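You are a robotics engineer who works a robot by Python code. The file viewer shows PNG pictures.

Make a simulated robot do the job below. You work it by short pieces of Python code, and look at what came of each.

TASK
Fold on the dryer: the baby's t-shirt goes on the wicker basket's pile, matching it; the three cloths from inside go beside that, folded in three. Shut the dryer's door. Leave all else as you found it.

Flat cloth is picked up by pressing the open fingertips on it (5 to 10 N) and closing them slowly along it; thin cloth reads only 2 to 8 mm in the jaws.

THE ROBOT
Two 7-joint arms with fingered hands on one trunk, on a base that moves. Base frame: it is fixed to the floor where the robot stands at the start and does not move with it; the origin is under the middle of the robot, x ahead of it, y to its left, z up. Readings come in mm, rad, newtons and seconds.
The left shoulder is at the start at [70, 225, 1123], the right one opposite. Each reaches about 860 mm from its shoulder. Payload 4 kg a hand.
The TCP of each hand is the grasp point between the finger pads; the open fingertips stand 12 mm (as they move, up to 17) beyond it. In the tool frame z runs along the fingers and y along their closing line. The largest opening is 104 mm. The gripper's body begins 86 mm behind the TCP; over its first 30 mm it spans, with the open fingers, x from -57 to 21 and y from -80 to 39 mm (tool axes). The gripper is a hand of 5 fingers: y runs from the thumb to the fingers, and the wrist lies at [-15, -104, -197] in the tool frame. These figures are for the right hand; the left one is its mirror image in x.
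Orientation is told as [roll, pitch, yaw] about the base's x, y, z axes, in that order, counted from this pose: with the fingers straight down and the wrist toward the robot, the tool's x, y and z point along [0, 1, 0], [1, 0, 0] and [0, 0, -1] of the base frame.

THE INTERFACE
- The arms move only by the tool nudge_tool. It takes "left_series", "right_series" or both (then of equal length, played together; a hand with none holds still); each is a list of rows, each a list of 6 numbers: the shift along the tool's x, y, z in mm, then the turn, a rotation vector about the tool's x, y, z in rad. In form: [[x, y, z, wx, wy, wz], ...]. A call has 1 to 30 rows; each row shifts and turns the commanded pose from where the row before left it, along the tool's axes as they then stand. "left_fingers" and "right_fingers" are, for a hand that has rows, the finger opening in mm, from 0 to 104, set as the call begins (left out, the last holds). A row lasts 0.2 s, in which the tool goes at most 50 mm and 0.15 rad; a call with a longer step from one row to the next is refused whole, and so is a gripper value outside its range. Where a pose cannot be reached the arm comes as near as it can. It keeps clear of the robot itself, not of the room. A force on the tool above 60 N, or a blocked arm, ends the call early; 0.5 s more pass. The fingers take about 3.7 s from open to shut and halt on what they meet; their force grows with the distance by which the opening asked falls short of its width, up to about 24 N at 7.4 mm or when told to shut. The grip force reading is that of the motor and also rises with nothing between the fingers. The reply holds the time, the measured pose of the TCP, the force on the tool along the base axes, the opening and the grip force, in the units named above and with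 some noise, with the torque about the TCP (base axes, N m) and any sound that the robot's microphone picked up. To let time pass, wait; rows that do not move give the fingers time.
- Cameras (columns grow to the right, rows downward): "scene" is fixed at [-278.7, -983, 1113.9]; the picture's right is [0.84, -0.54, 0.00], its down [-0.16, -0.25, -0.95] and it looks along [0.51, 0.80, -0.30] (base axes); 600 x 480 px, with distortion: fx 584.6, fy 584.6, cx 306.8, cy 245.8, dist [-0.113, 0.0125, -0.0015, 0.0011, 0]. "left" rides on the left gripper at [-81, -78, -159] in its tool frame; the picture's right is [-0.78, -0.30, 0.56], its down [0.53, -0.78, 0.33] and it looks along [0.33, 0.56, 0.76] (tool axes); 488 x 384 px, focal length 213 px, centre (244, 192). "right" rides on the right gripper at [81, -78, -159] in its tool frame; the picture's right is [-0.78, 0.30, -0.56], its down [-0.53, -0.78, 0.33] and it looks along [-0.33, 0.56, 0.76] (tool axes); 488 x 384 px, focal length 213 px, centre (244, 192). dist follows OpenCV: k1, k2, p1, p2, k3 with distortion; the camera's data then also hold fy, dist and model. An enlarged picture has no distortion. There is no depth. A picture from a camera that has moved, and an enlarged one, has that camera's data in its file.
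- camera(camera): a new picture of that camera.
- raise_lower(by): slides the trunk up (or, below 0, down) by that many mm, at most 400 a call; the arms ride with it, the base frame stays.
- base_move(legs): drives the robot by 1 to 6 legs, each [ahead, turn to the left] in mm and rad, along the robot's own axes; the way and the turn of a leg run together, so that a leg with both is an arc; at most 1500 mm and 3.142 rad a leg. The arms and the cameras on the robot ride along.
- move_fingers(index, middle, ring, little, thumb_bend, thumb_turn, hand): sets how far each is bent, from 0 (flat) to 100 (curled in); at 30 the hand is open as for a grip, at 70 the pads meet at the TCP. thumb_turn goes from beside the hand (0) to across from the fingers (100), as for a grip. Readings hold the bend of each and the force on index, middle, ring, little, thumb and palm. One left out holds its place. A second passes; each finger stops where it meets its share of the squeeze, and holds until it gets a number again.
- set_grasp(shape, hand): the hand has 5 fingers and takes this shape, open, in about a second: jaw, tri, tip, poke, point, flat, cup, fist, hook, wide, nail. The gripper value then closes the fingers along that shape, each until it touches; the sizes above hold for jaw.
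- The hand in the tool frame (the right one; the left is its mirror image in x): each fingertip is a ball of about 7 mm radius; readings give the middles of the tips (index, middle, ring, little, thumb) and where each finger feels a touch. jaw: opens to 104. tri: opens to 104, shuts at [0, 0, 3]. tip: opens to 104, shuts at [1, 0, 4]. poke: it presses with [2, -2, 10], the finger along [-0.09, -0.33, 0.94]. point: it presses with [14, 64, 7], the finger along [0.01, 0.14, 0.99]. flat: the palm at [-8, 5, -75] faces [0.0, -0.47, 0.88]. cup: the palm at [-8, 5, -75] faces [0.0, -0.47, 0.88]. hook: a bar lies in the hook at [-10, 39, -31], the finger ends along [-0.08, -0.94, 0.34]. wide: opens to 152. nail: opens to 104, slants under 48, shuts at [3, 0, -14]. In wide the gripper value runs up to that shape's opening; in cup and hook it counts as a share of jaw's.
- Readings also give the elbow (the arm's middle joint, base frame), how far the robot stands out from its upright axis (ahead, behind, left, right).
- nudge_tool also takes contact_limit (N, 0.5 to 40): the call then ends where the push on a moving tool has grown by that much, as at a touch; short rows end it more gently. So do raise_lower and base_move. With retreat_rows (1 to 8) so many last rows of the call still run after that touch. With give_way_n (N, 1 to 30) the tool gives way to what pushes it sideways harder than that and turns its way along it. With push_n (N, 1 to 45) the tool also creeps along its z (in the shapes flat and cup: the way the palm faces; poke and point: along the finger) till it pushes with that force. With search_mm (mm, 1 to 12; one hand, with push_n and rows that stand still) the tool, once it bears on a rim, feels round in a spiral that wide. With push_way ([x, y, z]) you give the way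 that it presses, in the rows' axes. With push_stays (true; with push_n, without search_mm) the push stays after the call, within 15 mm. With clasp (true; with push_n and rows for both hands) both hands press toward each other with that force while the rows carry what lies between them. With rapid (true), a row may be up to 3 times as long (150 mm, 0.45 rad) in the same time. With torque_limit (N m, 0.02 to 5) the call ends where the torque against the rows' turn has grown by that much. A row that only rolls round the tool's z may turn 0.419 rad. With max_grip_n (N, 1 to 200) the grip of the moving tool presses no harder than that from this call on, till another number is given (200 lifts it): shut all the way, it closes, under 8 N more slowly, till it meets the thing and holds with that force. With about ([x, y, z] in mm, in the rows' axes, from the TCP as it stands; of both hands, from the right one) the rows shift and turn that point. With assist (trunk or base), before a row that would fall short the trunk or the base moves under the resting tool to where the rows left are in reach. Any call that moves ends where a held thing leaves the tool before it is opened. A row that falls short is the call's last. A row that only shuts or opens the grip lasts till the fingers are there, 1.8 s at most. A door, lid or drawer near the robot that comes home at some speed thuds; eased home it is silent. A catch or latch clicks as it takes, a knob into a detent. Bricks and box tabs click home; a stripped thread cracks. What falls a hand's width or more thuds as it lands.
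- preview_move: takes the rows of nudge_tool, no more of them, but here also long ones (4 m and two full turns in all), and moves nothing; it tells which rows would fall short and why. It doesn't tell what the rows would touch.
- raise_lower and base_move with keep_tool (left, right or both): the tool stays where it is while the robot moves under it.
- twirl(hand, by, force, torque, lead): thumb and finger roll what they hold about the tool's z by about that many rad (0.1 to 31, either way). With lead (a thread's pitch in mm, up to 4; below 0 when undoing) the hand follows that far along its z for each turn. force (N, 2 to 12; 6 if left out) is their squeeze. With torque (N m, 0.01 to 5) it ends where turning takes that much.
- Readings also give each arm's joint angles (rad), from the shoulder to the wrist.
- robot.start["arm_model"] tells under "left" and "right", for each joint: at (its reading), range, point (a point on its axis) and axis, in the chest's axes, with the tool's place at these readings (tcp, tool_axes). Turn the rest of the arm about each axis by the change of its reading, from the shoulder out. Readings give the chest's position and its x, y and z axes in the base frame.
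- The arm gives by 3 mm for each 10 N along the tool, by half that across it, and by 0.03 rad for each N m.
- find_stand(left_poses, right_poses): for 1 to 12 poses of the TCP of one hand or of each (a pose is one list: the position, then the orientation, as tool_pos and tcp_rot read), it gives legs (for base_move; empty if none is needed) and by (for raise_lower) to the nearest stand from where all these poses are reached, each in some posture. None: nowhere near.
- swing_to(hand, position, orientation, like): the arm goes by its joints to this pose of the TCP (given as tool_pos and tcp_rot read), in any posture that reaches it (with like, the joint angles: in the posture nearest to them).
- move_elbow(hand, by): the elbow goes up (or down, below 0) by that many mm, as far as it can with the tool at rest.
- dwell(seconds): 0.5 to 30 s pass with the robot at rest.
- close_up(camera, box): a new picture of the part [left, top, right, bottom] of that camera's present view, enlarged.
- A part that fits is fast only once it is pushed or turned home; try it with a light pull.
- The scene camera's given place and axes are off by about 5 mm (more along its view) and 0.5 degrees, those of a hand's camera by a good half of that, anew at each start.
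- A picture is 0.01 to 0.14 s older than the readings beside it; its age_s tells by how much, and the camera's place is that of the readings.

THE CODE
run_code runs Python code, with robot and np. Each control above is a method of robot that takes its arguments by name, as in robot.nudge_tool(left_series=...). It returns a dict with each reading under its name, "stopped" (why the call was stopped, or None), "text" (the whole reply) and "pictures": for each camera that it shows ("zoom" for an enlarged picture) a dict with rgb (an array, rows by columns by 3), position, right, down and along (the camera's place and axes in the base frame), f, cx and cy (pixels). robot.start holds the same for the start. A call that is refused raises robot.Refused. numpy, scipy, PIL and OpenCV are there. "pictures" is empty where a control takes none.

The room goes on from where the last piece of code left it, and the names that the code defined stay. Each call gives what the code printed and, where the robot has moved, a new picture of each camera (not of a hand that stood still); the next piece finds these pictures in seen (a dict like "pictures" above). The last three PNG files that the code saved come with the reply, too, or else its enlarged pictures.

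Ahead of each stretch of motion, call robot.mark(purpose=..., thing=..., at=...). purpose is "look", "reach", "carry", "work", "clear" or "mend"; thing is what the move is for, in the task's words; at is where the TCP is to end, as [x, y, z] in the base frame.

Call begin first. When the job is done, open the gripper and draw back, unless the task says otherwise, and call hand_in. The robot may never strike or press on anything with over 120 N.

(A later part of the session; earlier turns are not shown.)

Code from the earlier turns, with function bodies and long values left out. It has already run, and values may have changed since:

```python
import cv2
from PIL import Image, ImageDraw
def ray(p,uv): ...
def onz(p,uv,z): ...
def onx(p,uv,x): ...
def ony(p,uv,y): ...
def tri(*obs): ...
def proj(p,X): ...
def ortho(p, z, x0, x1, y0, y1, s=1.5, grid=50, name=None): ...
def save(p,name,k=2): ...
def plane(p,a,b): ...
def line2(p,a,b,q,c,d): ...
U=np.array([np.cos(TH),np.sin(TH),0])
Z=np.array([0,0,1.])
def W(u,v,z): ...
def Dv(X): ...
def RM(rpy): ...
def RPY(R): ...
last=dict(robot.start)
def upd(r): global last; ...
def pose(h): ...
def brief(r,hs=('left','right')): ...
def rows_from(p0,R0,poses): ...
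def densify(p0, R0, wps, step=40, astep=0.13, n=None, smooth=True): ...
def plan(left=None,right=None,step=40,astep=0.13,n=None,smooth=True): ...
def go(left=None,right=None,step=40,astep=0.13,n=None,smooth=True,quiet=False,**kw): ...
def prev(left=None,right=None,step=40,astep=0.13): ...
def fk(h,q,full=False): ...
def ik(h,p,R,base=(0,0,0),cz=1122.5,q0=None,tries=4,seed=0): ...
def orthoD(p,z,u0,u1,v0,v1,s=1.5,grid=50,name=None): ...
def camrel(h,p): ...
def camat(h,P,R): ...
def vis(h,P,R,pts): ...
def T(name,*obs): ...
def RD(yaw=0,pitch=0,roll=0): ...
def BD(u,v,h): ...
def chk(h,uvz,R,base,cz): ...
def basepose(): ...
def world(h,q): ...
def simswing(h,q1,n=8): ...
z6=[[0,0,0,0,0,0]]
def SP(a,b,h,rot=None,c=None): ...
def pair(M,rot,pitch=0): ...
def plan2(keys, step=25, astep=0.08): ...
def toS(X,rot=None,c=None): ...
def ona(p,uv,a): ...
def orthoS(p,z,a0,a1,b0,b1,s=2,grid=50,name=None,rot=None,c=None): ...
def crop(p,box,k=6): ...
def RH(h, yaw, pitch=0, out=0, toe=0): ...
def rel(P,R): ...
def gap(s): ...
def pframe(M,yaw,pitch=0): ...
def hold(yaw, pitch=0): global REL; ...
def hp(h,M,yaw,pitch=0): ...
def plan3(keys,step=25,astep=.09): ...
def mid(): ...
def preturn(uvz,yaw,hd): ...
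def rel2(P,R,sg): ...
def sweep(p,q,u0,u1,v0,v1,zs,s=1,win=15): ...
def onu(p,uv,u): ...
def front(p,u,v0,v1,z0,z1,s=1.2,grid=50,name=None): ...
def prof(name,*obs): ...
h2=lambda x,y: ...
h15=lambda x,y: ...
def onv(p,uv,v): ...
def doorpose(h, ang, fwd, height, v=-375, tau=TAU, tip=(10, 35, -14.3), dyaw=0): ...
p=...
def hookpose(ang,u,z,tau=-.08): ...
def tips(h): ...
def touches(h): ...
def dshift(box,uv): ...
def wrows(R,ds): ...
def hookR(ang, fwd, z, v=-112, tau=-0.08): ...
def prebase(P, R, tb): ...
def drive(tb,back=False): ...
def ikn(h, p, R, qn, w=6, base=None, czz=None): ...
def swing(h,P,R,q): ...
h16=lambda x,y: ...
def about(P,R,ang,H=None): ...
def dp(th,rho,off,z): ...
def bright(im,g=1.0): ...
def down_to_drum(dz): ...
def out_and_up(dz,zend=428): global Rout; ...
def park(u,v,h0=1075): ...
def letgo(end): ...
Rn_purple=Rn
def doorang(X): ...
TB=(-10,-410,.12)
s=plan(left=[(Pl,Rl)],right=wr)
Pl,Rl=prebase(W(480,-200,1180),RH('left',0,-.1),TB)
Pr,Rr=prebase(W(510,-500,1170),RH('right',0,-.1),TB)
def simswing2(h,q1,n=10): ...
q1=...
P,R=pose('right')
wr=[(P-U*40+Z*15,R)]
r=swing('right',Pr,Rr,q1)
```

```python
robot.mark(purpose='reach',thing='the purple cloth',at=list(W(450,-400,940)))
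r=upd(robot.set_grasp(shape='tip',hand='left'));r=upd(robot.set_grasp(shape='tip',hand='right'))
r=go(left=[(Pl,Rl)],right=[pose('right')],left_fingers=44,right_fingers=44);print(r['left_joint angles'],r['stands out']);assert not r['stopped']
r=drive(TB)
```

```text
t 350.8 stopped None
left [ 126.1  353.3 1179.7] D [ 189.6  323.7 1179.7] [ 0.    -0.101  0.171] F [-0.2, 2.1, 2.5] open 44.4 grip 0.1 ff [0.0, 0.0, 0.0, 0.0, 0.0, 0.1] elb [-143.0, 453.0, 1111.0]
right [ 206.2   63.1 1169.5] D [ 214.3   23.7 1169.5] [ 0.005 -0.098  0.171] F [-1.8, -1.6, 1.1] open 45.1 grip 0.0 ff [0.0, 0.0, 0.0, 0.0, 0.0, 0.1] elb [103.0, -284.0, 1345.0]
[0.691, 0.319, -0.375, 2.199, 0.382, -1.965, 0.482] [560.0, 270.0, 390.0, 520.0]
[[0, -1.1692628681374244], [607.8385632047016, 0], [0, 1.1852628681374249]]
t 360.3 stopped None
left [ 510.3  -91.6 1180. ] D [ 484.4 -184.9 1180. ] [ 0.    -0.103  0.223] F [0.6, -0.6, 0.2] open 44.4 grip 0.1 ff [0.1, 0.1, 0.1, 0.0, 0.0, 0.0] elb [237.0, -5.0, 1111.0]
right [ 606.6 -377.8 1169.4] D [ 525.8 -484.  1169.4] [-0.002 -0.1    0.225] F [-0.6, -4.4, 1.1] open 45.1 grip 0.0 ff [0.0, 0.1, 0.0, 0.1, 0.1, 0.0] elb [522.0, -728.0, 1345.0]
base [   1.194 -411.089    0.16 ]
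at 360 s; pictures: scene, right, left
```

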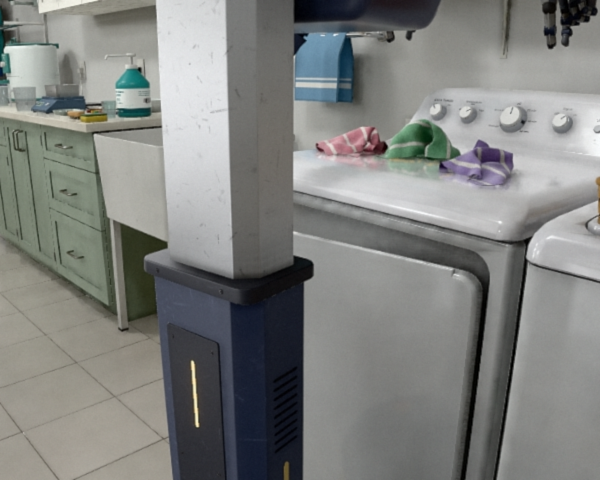

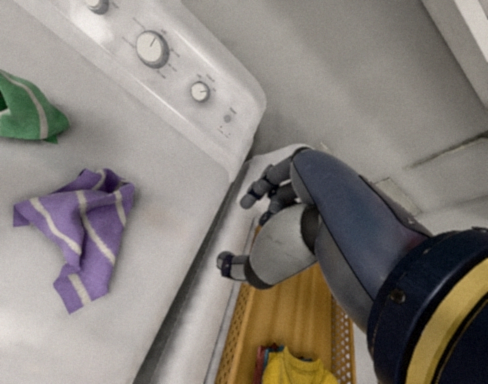

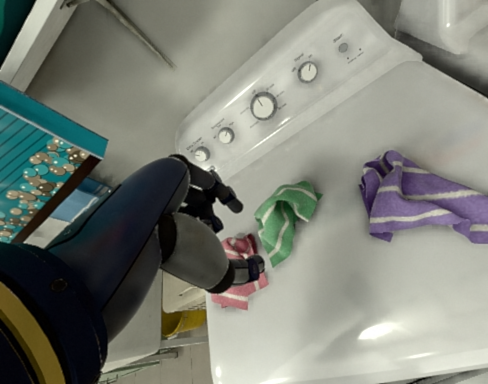

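```python
Lp0=robot.close_up(camera='left',box=[345,135,488,255])['pictures']['zoom'];Rp0=robot.close_up(camera='right',box=[0,160,170,320])['pictures']['zoom']
r=upd(robot.raise_lower(by=-85));brief(r)
zs_=robot.close_up(camera='scene',box=[432,130,522,195])['pictures']['zoom']
Image.fromarray(np.hstack([bright(Lp0['rgb']),bright(Rp0['rgb'])])).resize((1756,691),Image.LANCZOS).save('a.png');save(bright(zs_['rgb']),'b.png',1.6)
Image.fromarray(np.hstack([bright(orthoD(p,926,400,700,-470,-230,2.4,20)) for p in (Lp0,Rp0,Rn_purple)])).save('c.png')
```

```text
t 361.9 stopped None
left [ 510.4  -91.5 1095.9] D [ 484.5 -184.8 1095.9] [ 0.    -0.103  0.222] F [-1.6, 1.8, 1.6] open 44.4 grip 0.0 ff [0.1, 0.1, 0.0, 0.0, 0.1, 0.0] elb [237.0, -6.0, 1027.0]
right [ 606.7 -377.9 1085.1] D [ 525.9 -484.1 1085.1] [-0.002 -0.101  0.223] F [-1.5, -1.9, 1.1] open 45.1 grip 0.0 ff [0.0, 0.0, 0.1, 0.0, 0.0, 0.0] elb [522.0, -728.0, 1260.0]
at 362 s; pictures: scene, right, left, a.png, b.png, c.png
```

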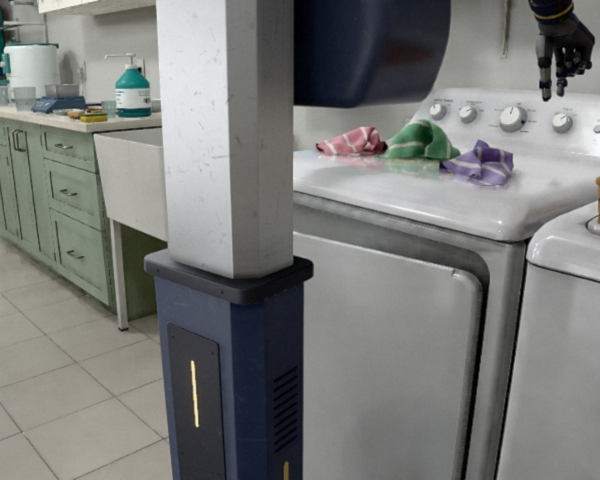

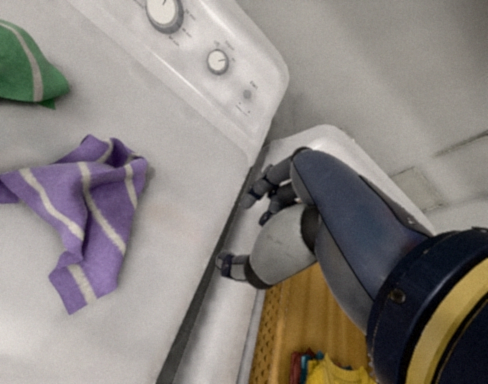

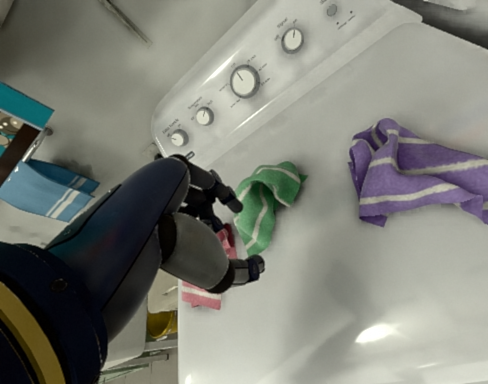

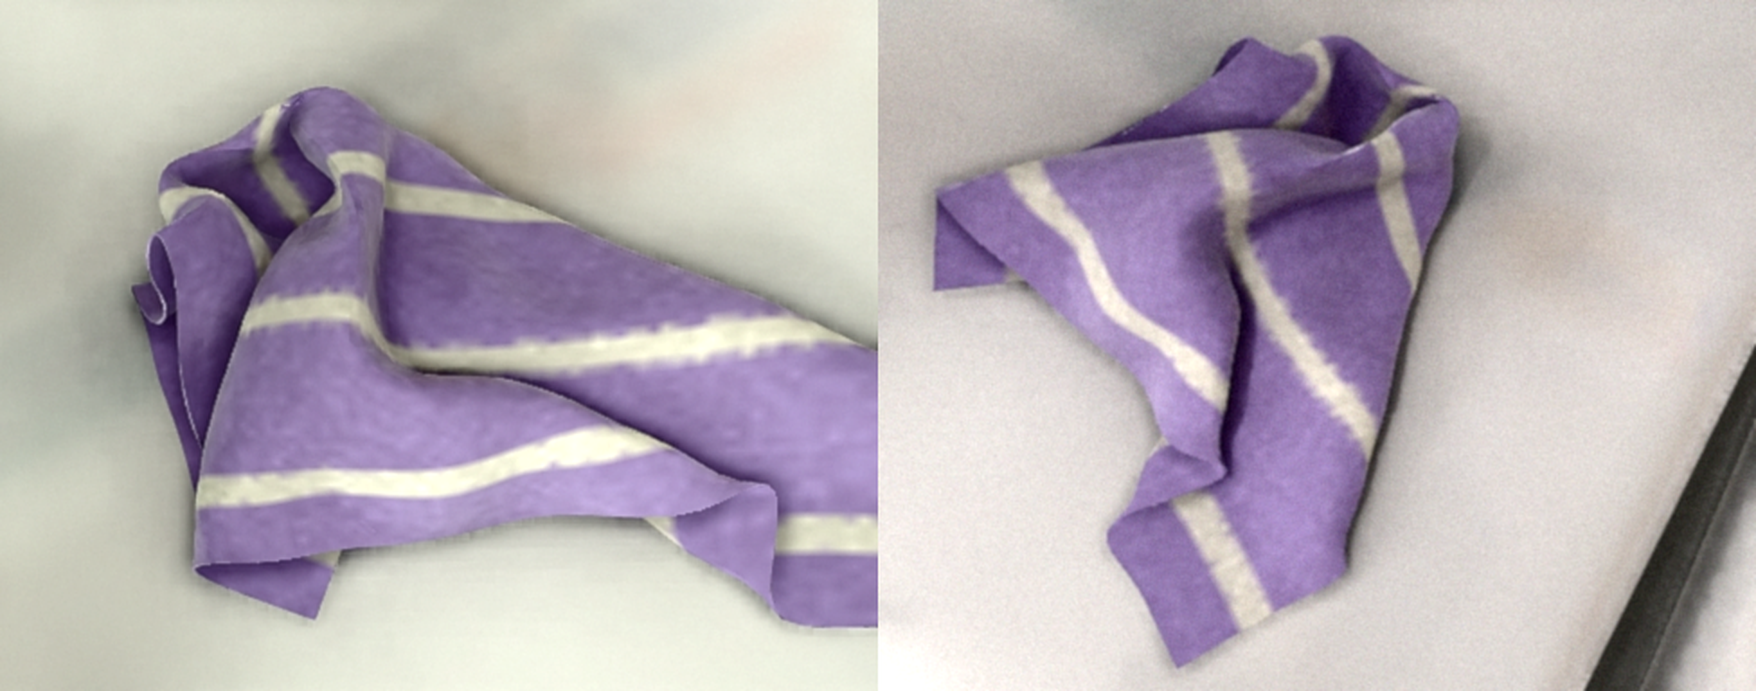

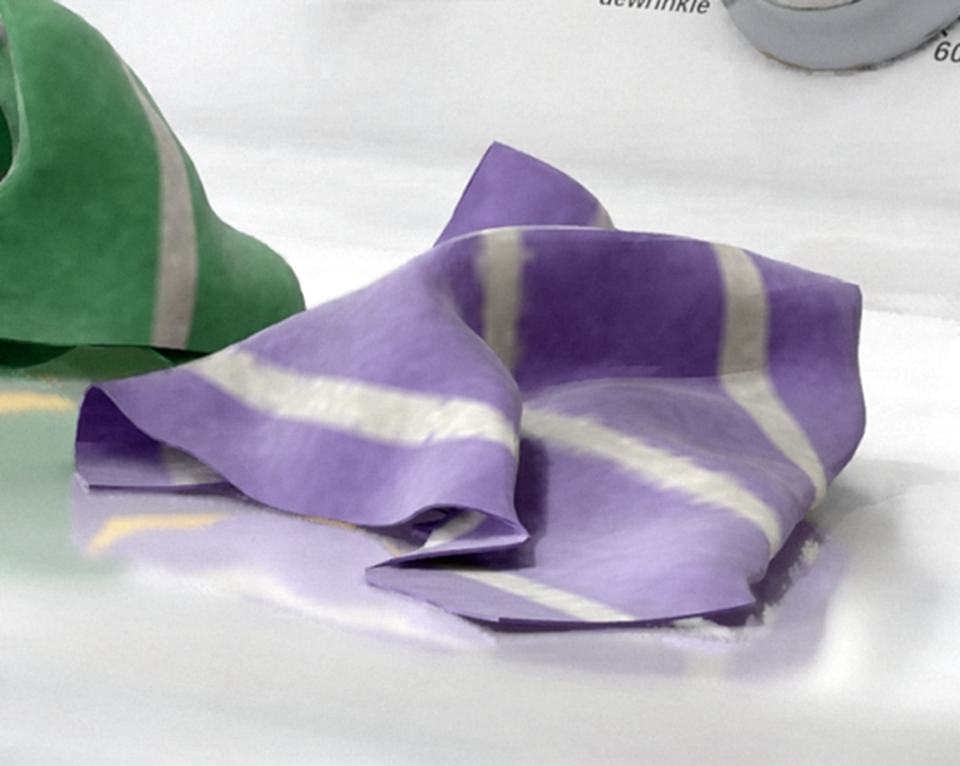

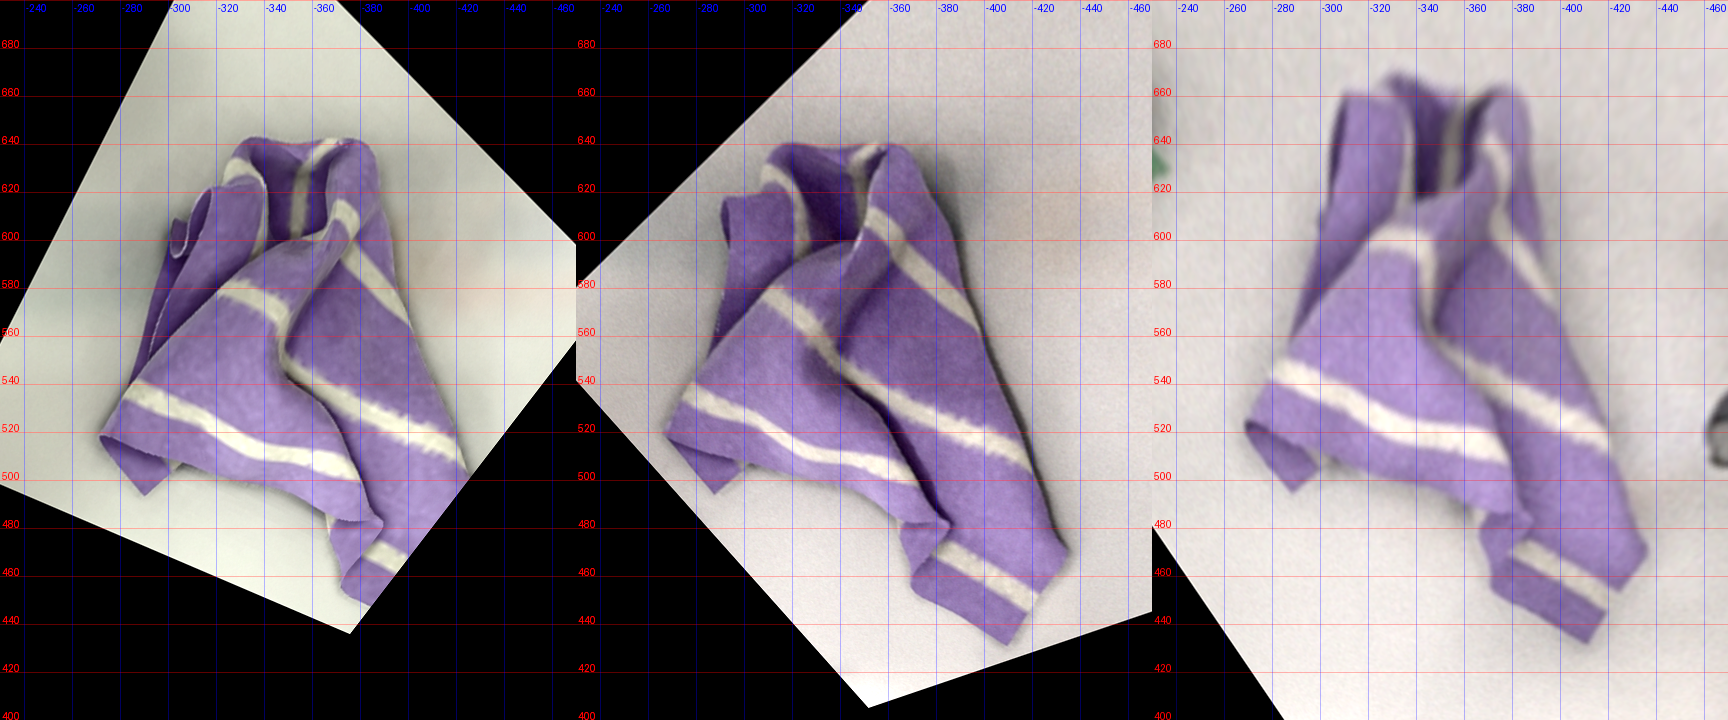

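```python
pl=robot.camera(camera='left')['pictures']['left']; pr=robot.camera(camera='right')['pictures']['right']; ps=robot.camera(camera='scene')['pictures']['scene']
save(pl['rgb'] if False else pl,'/tmp/l.png') if False else None
from PIL import Image
Image.fromarray(pl['rgb']).resize((976,768),Image.LANCZOS).save('/tmp/l.png')
Image.fromarray(pr['rgb']).resize((976,768),Image.LANCZOS).save('/tmp/r.png')
Image.fromarray(ps['rgb']).resize((1200,960),Image.LANCZOS).save('/tmp/s.png')
```

```text
at 362 s; pictures: l.png, r.png, s.png
```

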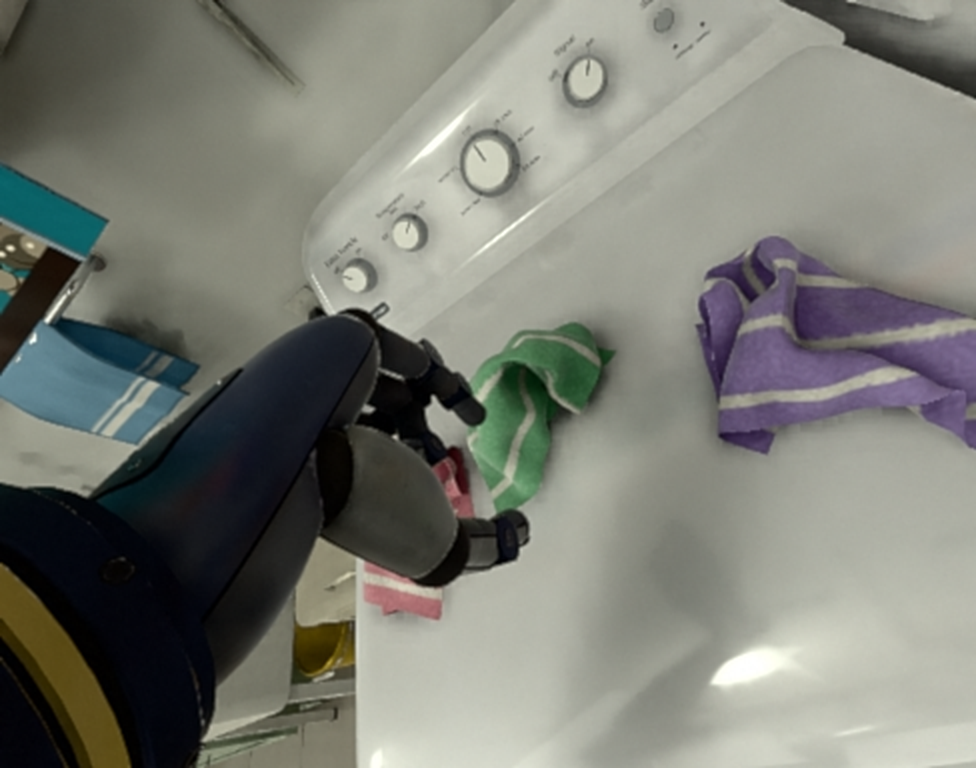

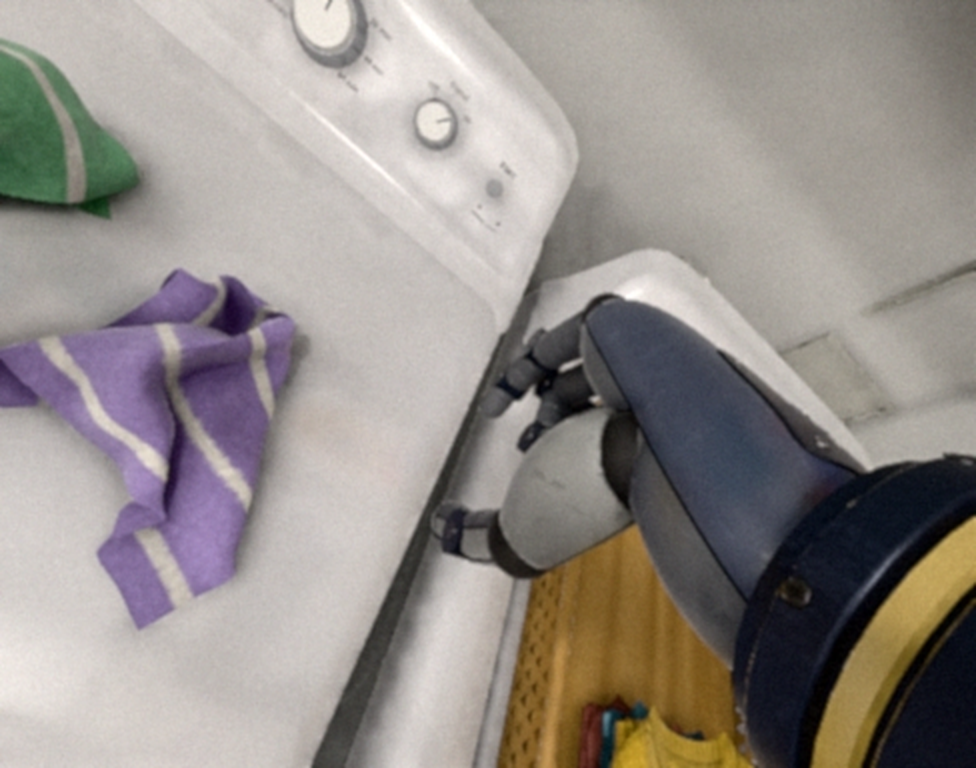

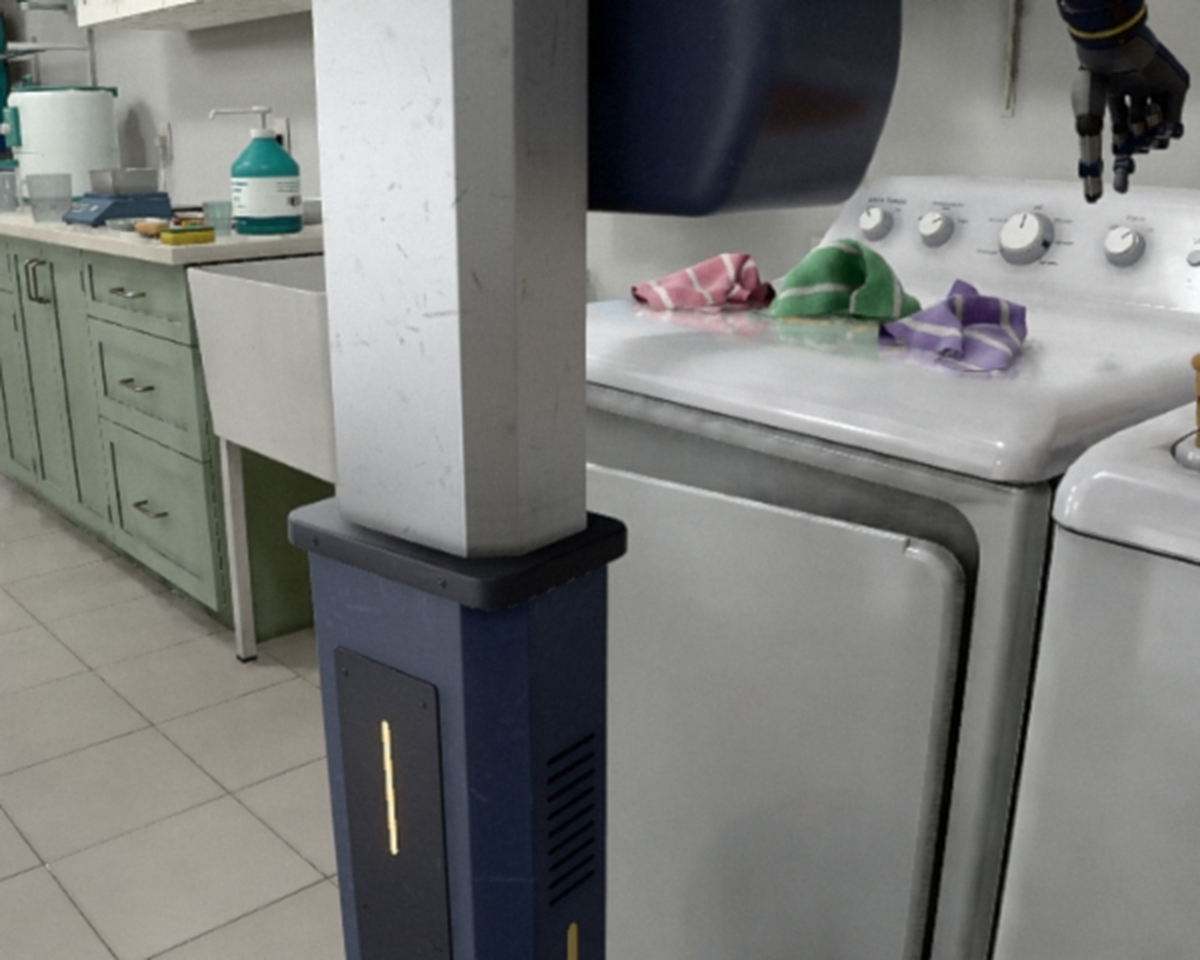

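```python
a=orthoD(pl,930,380,720,-500,-200,s=3,grid=50,name='/tmp/a.png')
b=orthoD(pr,930,380,720,-500,-200,s=3,grid=50,name='/tmp/b.png')
```

```text
at 362 s; pictures: a.png, b.png
```

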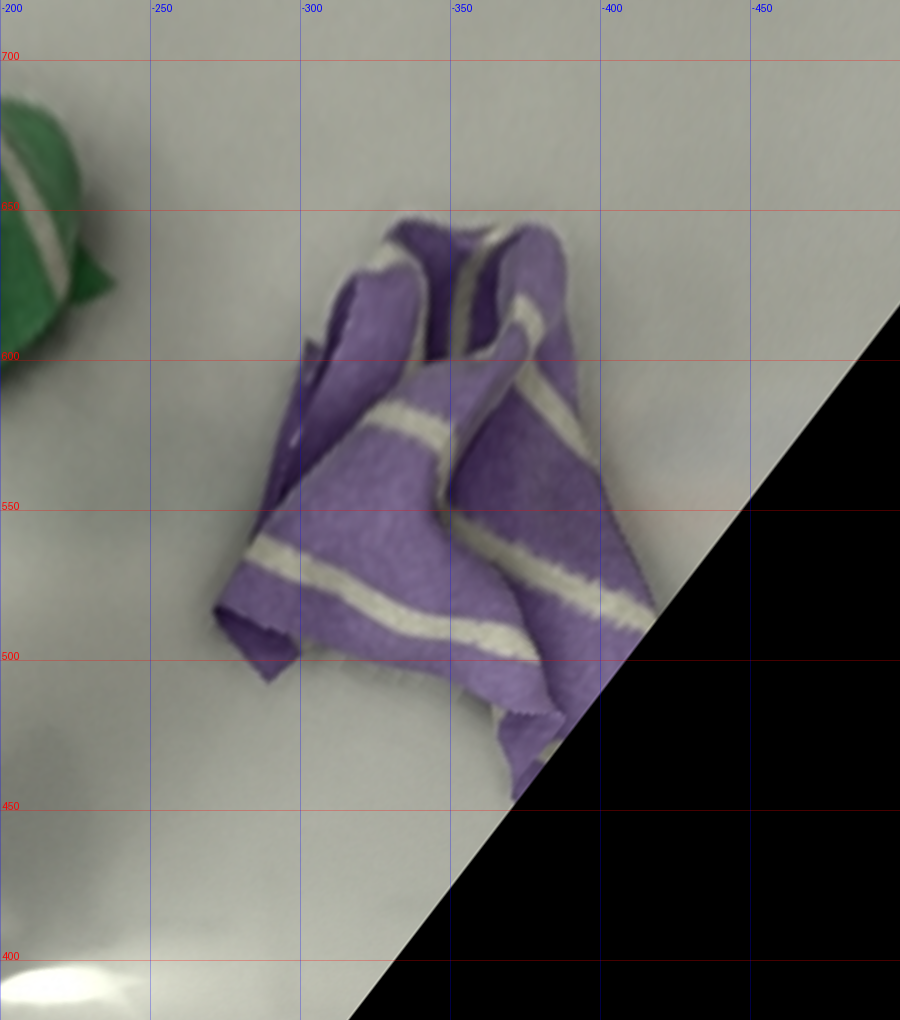

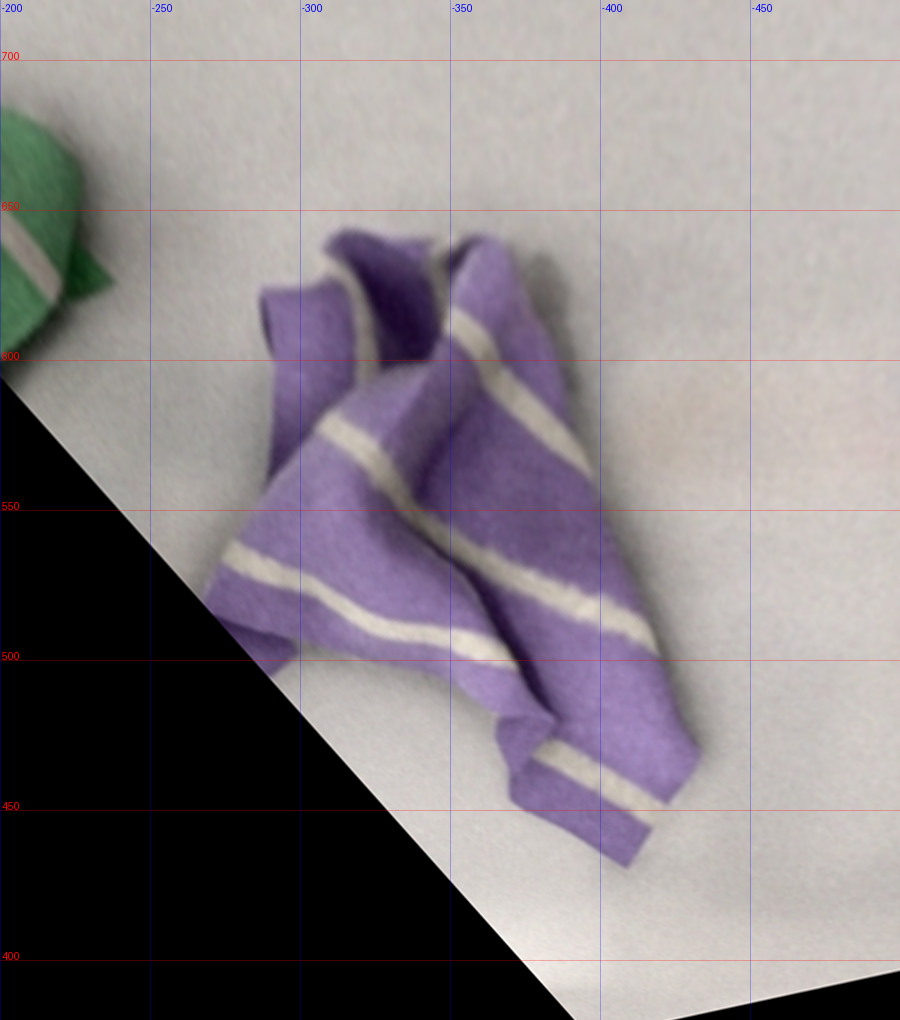

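```python
P,R=pose('right')
print(tips('right'))
print(last.keys())
print(prev(right=[(W(470,-420,1010),RH('right',0,-.05)),(W(462,-409,950),RH('right',0,0))]))
print(prev(right=[(W(462,-409,950),RH('right',0,0)),(W(500,-390,1100),RH('right',0,-.2)),(W(500,-370,1250),RH('right',-.3,-.5))]))
```

```text
[[ 554.9 -482.5 1084. ]
 [ 517.  -492.9 1132.1]
 [ 513.7 -509.5 1138.8]
 [ 511.9 -521.5 1145.9]
 [ 496.4 -485.2 1078.9]]
dict_keys(['stopped', 'text', 'time', 'left_tool_pos', 'left_tcp_rot', 'left_wrist_force', 'left_moment', 'left_opening', 'left_grip_force', 'left_shape', 'left_bend', 'left_finger forces', 'left_fingertips', 'left_joint angles', 'left_elbow', 'right_tool_pos', 'right_tcp_rot', 'right_wrist_force', 'right_moment', 'right_opening', 'right_grip_force', 'right_shape', 'right_bend', 'right_finger forces', 'right_fingertips', 'right_joint angles', 'right_elbow', 'trunk travel left (down, up)', 'robot x, y, heading', 'stands out', 'chest position', 'chest axes', 'pictures', 'arm_model', "right joints allow a turn about the tool's z of", "left joints allow a turn about the tool's z of", 'left_mean force', 'right_mean force', 'left_touch', 'left hand out of reach, approached as far as the arm can', 'stops so far', 'stopped in leg 1', 'right_touch', 'right hand out of reach, approached as far as the arm can'])
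every row is in reach
right fingertips at the last pose, as now bent (base frame): [[558.0, -310.0, 946.0], [527.0, -325.0, 997.0], [527.0, -341.0, 1005.0], [527.0, -352.0, 1012.0], [500.0, -321.0, 947.0]]
{'stopped': None, 'text': 'every row is in reach\nright fingertips at the last pose, as now bent (base frame): [[558.0, -310.0, 946.0], [527.0, -325.0, 997.0], [527.0, -341.0, 1005.0], [527.0, -352.0, 1012.0], [500.0, -321.0, 947.0]]', 'every row is in reach': '', 'right fingertips at the last pose, as now bent (base frame)': [[558.0, -310.0, 946.0], [527.0, -325.0, 997.0], [527.0, -341.0, 1005.0], [527.0, -352.0, 1012.0], [500.0, -321.0, 947.0]], 'pictures': {}}
every row is in reach
right fingertips at the last pose, as now bent (base frame): [[587.0, -273.0, 1260.0], [532.0, -276.0, 1289.0], [524.0, -291.0, 1294.0], [518.0, -301.0, 1300.0], [535.0, -267.0, 1232.0]]
{'stopped': None, 'text': 'every row is in reach\nright fingertips at the last pose, as now bent (base frame): [[587.0, -273.0, 1260.0], [532.0, -276.0, 1289.0], [524.0, -291.0, 1294.0], [518.0, -301.0, 1300.0], [535.0, -267.0, 1232.0]]', 'every row is in reach': '', 'right fingertips at the last pose, as now bent (base frame)': [[587.0, -273.0, 1260.0], [532.0, -276.0, 1289.0], [524.0, -291.0, 1294.0], [518.0, -301.0, 1300.0], [535.0, -267.0, 1232.0]], 'pictures': {}}
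at 362 s; pictures: scene
```

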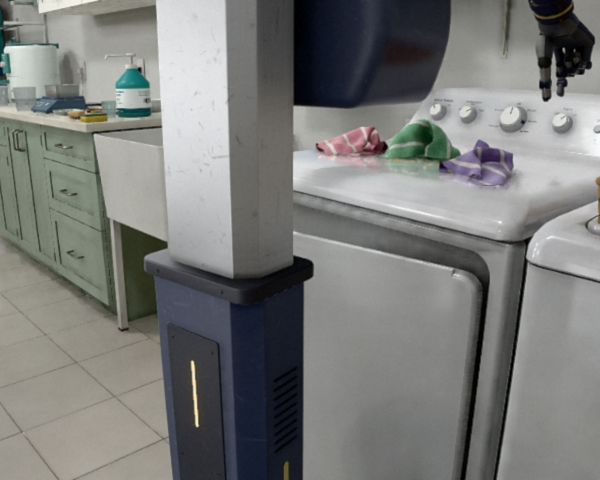

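```python
robot.mark(purpose='reach',thing='purple cloth',at=W(463,-410,938).tolist())
r=go(right=[(W(470,-420,1000),RH('right',-.05,-.03)),(W(463,-410,952),RH('right',-.05,0))],step=30,right_fingers=34)
print(tips('right'))
p=r['pictures']['right']
orthoD(p,926,400,560,-480,-320,s=5,grid=20,name='/tmp/a.png');
```

```text
t 363.7 stopped None
right [ 530.3 -316.7  951.6] D [ 462.2 -409.8  951.6] [ 0.002 -0.003  0.14 ] F [0.0, -2.1, 0.6] open 34.4 grip 0.1 ff [0.0, 0.0, 0.1, 0.1, 0.1, 0.1] elb [540.0, -634.0, 1184.0]
[[ 485.5 -410.8  948.1]
 [ 457.2 -418.2  999.3]
 [ 453.2 -434.6 1006.2]
 [ 452.5 -445.4 1013.7]
 [ 437.5 -408.6  948.4]]
Traceback (most recent call last):
  File "code129", line 4, in <module>
    p=r['pictures']['right']
      ~~~~~~~~~~~~~^^^^^^^^^
KeyError: 'right'
at 364 s; pictures: scene, right
```

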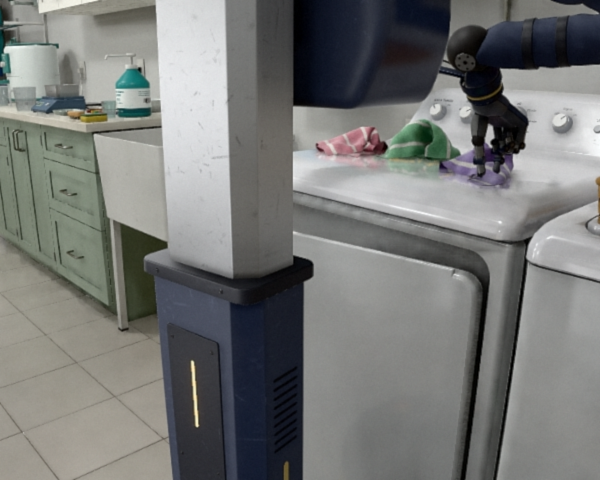

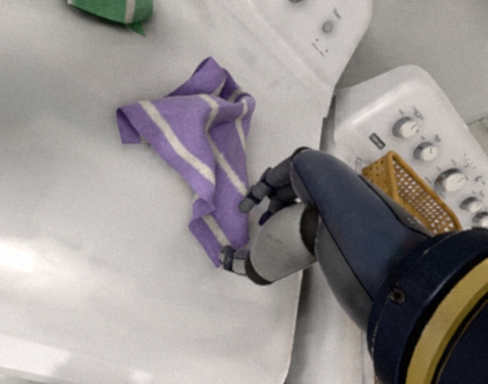

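```python
def cam(c): return robot.camera(camera=c)['pictures'][c]
def zoom(c,box):
    r=robot.close_up(camera=c,box=box); return r['pictures']['zoom']
def zat(c,X,half=60,p=None):
    p=p or cam(c); x,y=np.array(proj(p,X)).ravel()[:2]; H,Wd=p['rgb'].shape[:2]
    x0=int(np.clip(x-half*1.25,0,Wd-2.5*half));y0=int(np.clip(y-half,0,H-2*half))
    return zoom(c,[x0,y0,int(x0+2.5*half),int(y0+2*half)])
z=zat('right',W(465,-405,930),55)
im=z['rgb'].copy()
for t in tips('right')[[0,4]]:
    x,y=np.array(proj(z,W(t[0],t[1],926))).ravel()[:2]; cv2.circle(im,(int(x),int(y)),4,(255,0,0),-1)
Image.fromarray(im).save('/tmp/a.png')
```

```text
at 364 s; pictures: a.png
```

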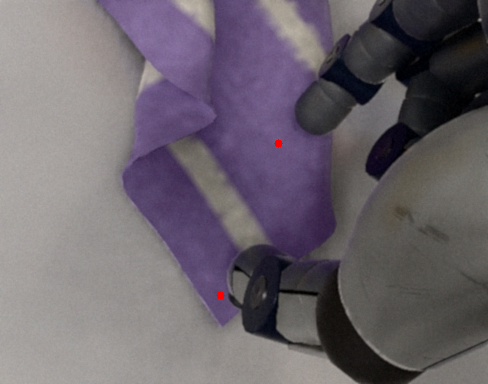

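```python
r=upd(robot.nudge_tool(right_series=z6*10,push_n=8));brief(r,['right'])
print(r['text'][-600:])
```

```text
t 366.2 stopped None
right [ 530.8 -316.2  938. ] D [ 462.8 -409.4  938. ] [ 0.003 -0.01   0.14 ] F [-0.8, -2.8, 10.5] open 30.0 grip 0.0 ff [0.0, 0.0, 0.0, 0.1, 0.0, 0.0] elb [537.0, -634.0, 1175.0]
forces: [0.0, 0.0, 0.0, 0.1, 0.0, 0.0]
right_fingertips: [[0.1, 23.3, 3.6], [-8.6, -4.4, -47.7], [-25.1, -7.6, -54.7], [-35.9, -7.8, -62.2], [0.0, -24.7, 3.1]]
right_joint angles: [1.3, 0.52, -1.723, 2.129, 0.59, -1.649, 1.866]
right_elbow: [537.0, -634.0, 1175.0]
right joints allow a turn about the tool's z of: [1.222, -1.396]
trunk travel left (down, up): [-753.0, 187.0]
robot x, y, heading: [77.6, -403.7, 0.346]
stands out: [560.0, 270.0, 390.0, 440.0]
chest position: [76.9, -405.2, 1257.6]
chest axes: [[0.9408, 0.339, 0.0008], [-0.339, 0.9408, 0.0], [-0.0008, -0.0002, 1.0]]
stops so far: 3
at 366 s; pictures: scene, right
```

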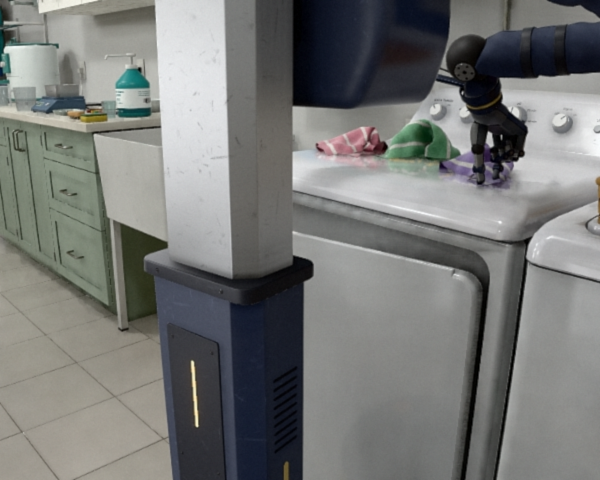

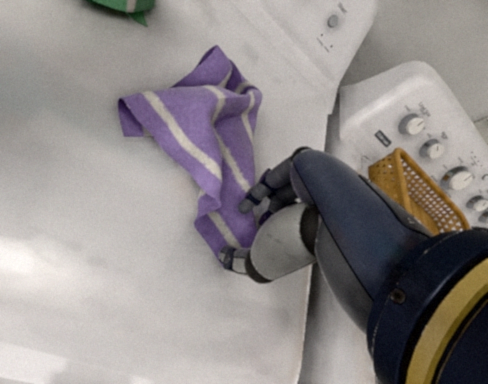

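```python
r=upd(robot.nudge_tool(right_series=z6*9,push_n=8,right_fingers=0));brief(r,['right'])
z=zat('right',W(465,-405,935),45);Image.fromarray(z['rgb']).save('/tmp/a.png')
```

```text
t 369.6 stopped None
right [ 531.8 -315.8  938.2] D [ 463.8 -409.2  938.2] [ 0.003 -0.009  0.14 ] F [-0.4, -2.4, 8.4] open 0.0 grip 24.0 ff [0.0, 0.0, 0.1, 0.0, 0.1, 0.1] elb [537.0, -635.0, 1175.0]
at 370 s; pictures: scene, right, a.png
```

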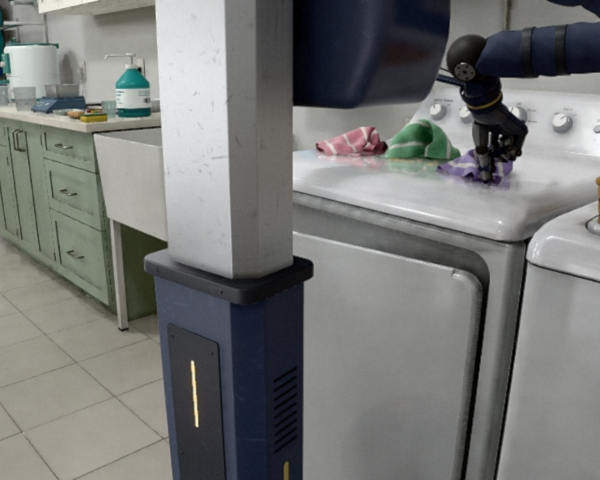

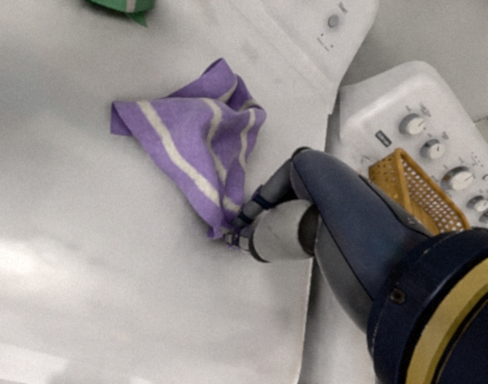

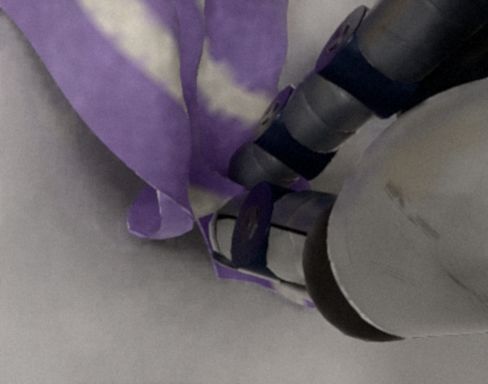

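```python
wp=[(W(466,-409,965),RH('right',-.05,0)),(W(490,-405,1100),RH('right',-.05,-.15)),(W(500,-400,1245),RH('right',-.05,-.35))]
s=plan(left=[pose('left')],right=wp,step=30);print(gap(s))
robot.mark(purpose='work',thing='purple cloth',at=W(500,-400,1245).tolist())
r=go(right=wp,step=30);print(last['right_joint angles'])
pl=cam('left');save(pl,'/tmp/l.png',2)
z=zoom('scene',[380,0,600,200]);Image.fromarray(z['rgb']).save('/tmp/a.png')
```

```text
[ 64.  41.  19.  -1. -17. -22. -15.   1.  20.  41.  62.]
t 372.4 stopped None
right [ 567.8 -299.3 1241. ] D [ 502.3 -399.6 1241. ] [-0.007 -0.339  0.14 ] F [0.0, -2.2, 0.0] open 0.0 grip 24.1 ff [0.0, 0.0, 0.1, 0.1, 0.0, 0.1] elb [516.0, -626.0, 1403.0]
[2.066, 0.471, -1.597, 2.133, 1.098, -1.77, 1.773]
at 373 s; pictures: scene, right, l.png, a.png
```

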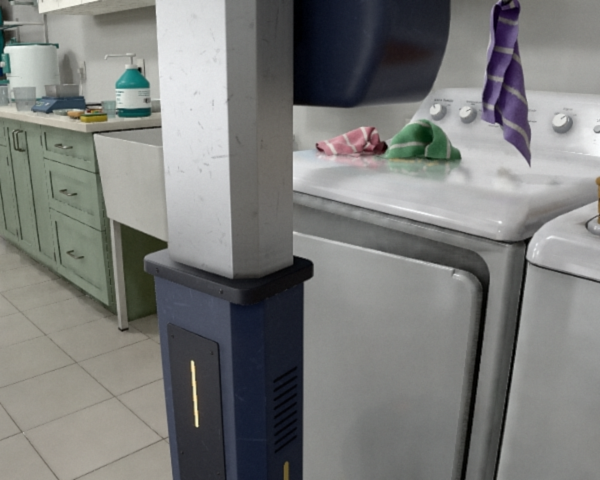

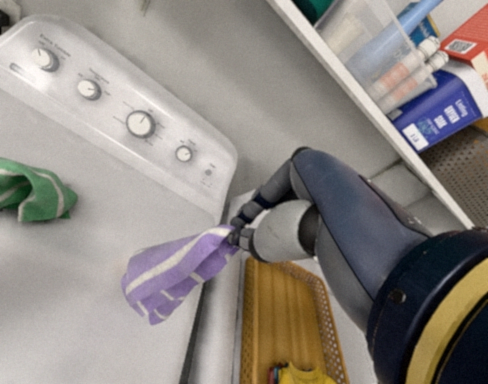

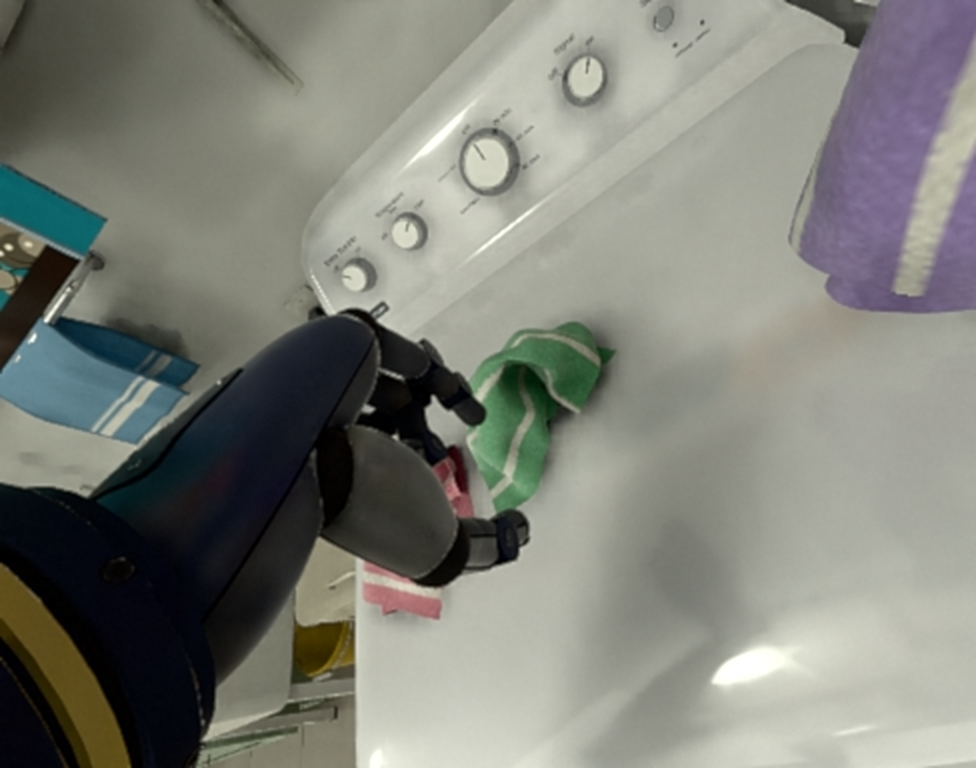

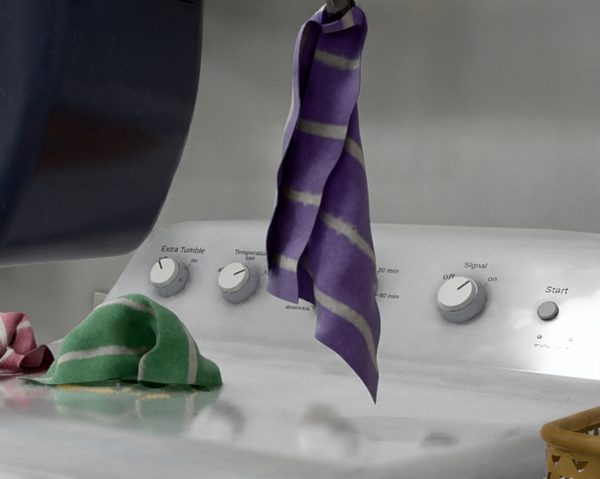

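```python
print(Dv(pose('left')[0]), last['left_wrist_force'])
zs=zoom('scene',[460,50,580,170]);Image.fromarray(bright(zs['rgb']) if False else zs['rgb']).resize((zs['rgb'].shape[1]*2,zs['rgb'].shape[0]*2),Image.LANCZOS).save('/tmp/a.png')
zr=zoom('right',[110,210,260,330]);Image.fromarray(zr['rgb']).resize((zr['rgb'].shape[1]*2,zr['rgb'].shape[0]*2),Image.LANCZOS).save('/tmp/b.png')
zs2=zoom('scene',[460,0,560,80]);Image.fromarray(zs2['rgb']).save('/tmp/c.png')
print(zs['rgb'].shape,zr['rgb'].shape)
```

```text
[ 484.725 -184.635 1095.1  ] [-0.5, 2.5, 3.0]
(479, 600, 3) (384, 488, 3)
at 376 s; pictures: a.png, b.png, c.png
```

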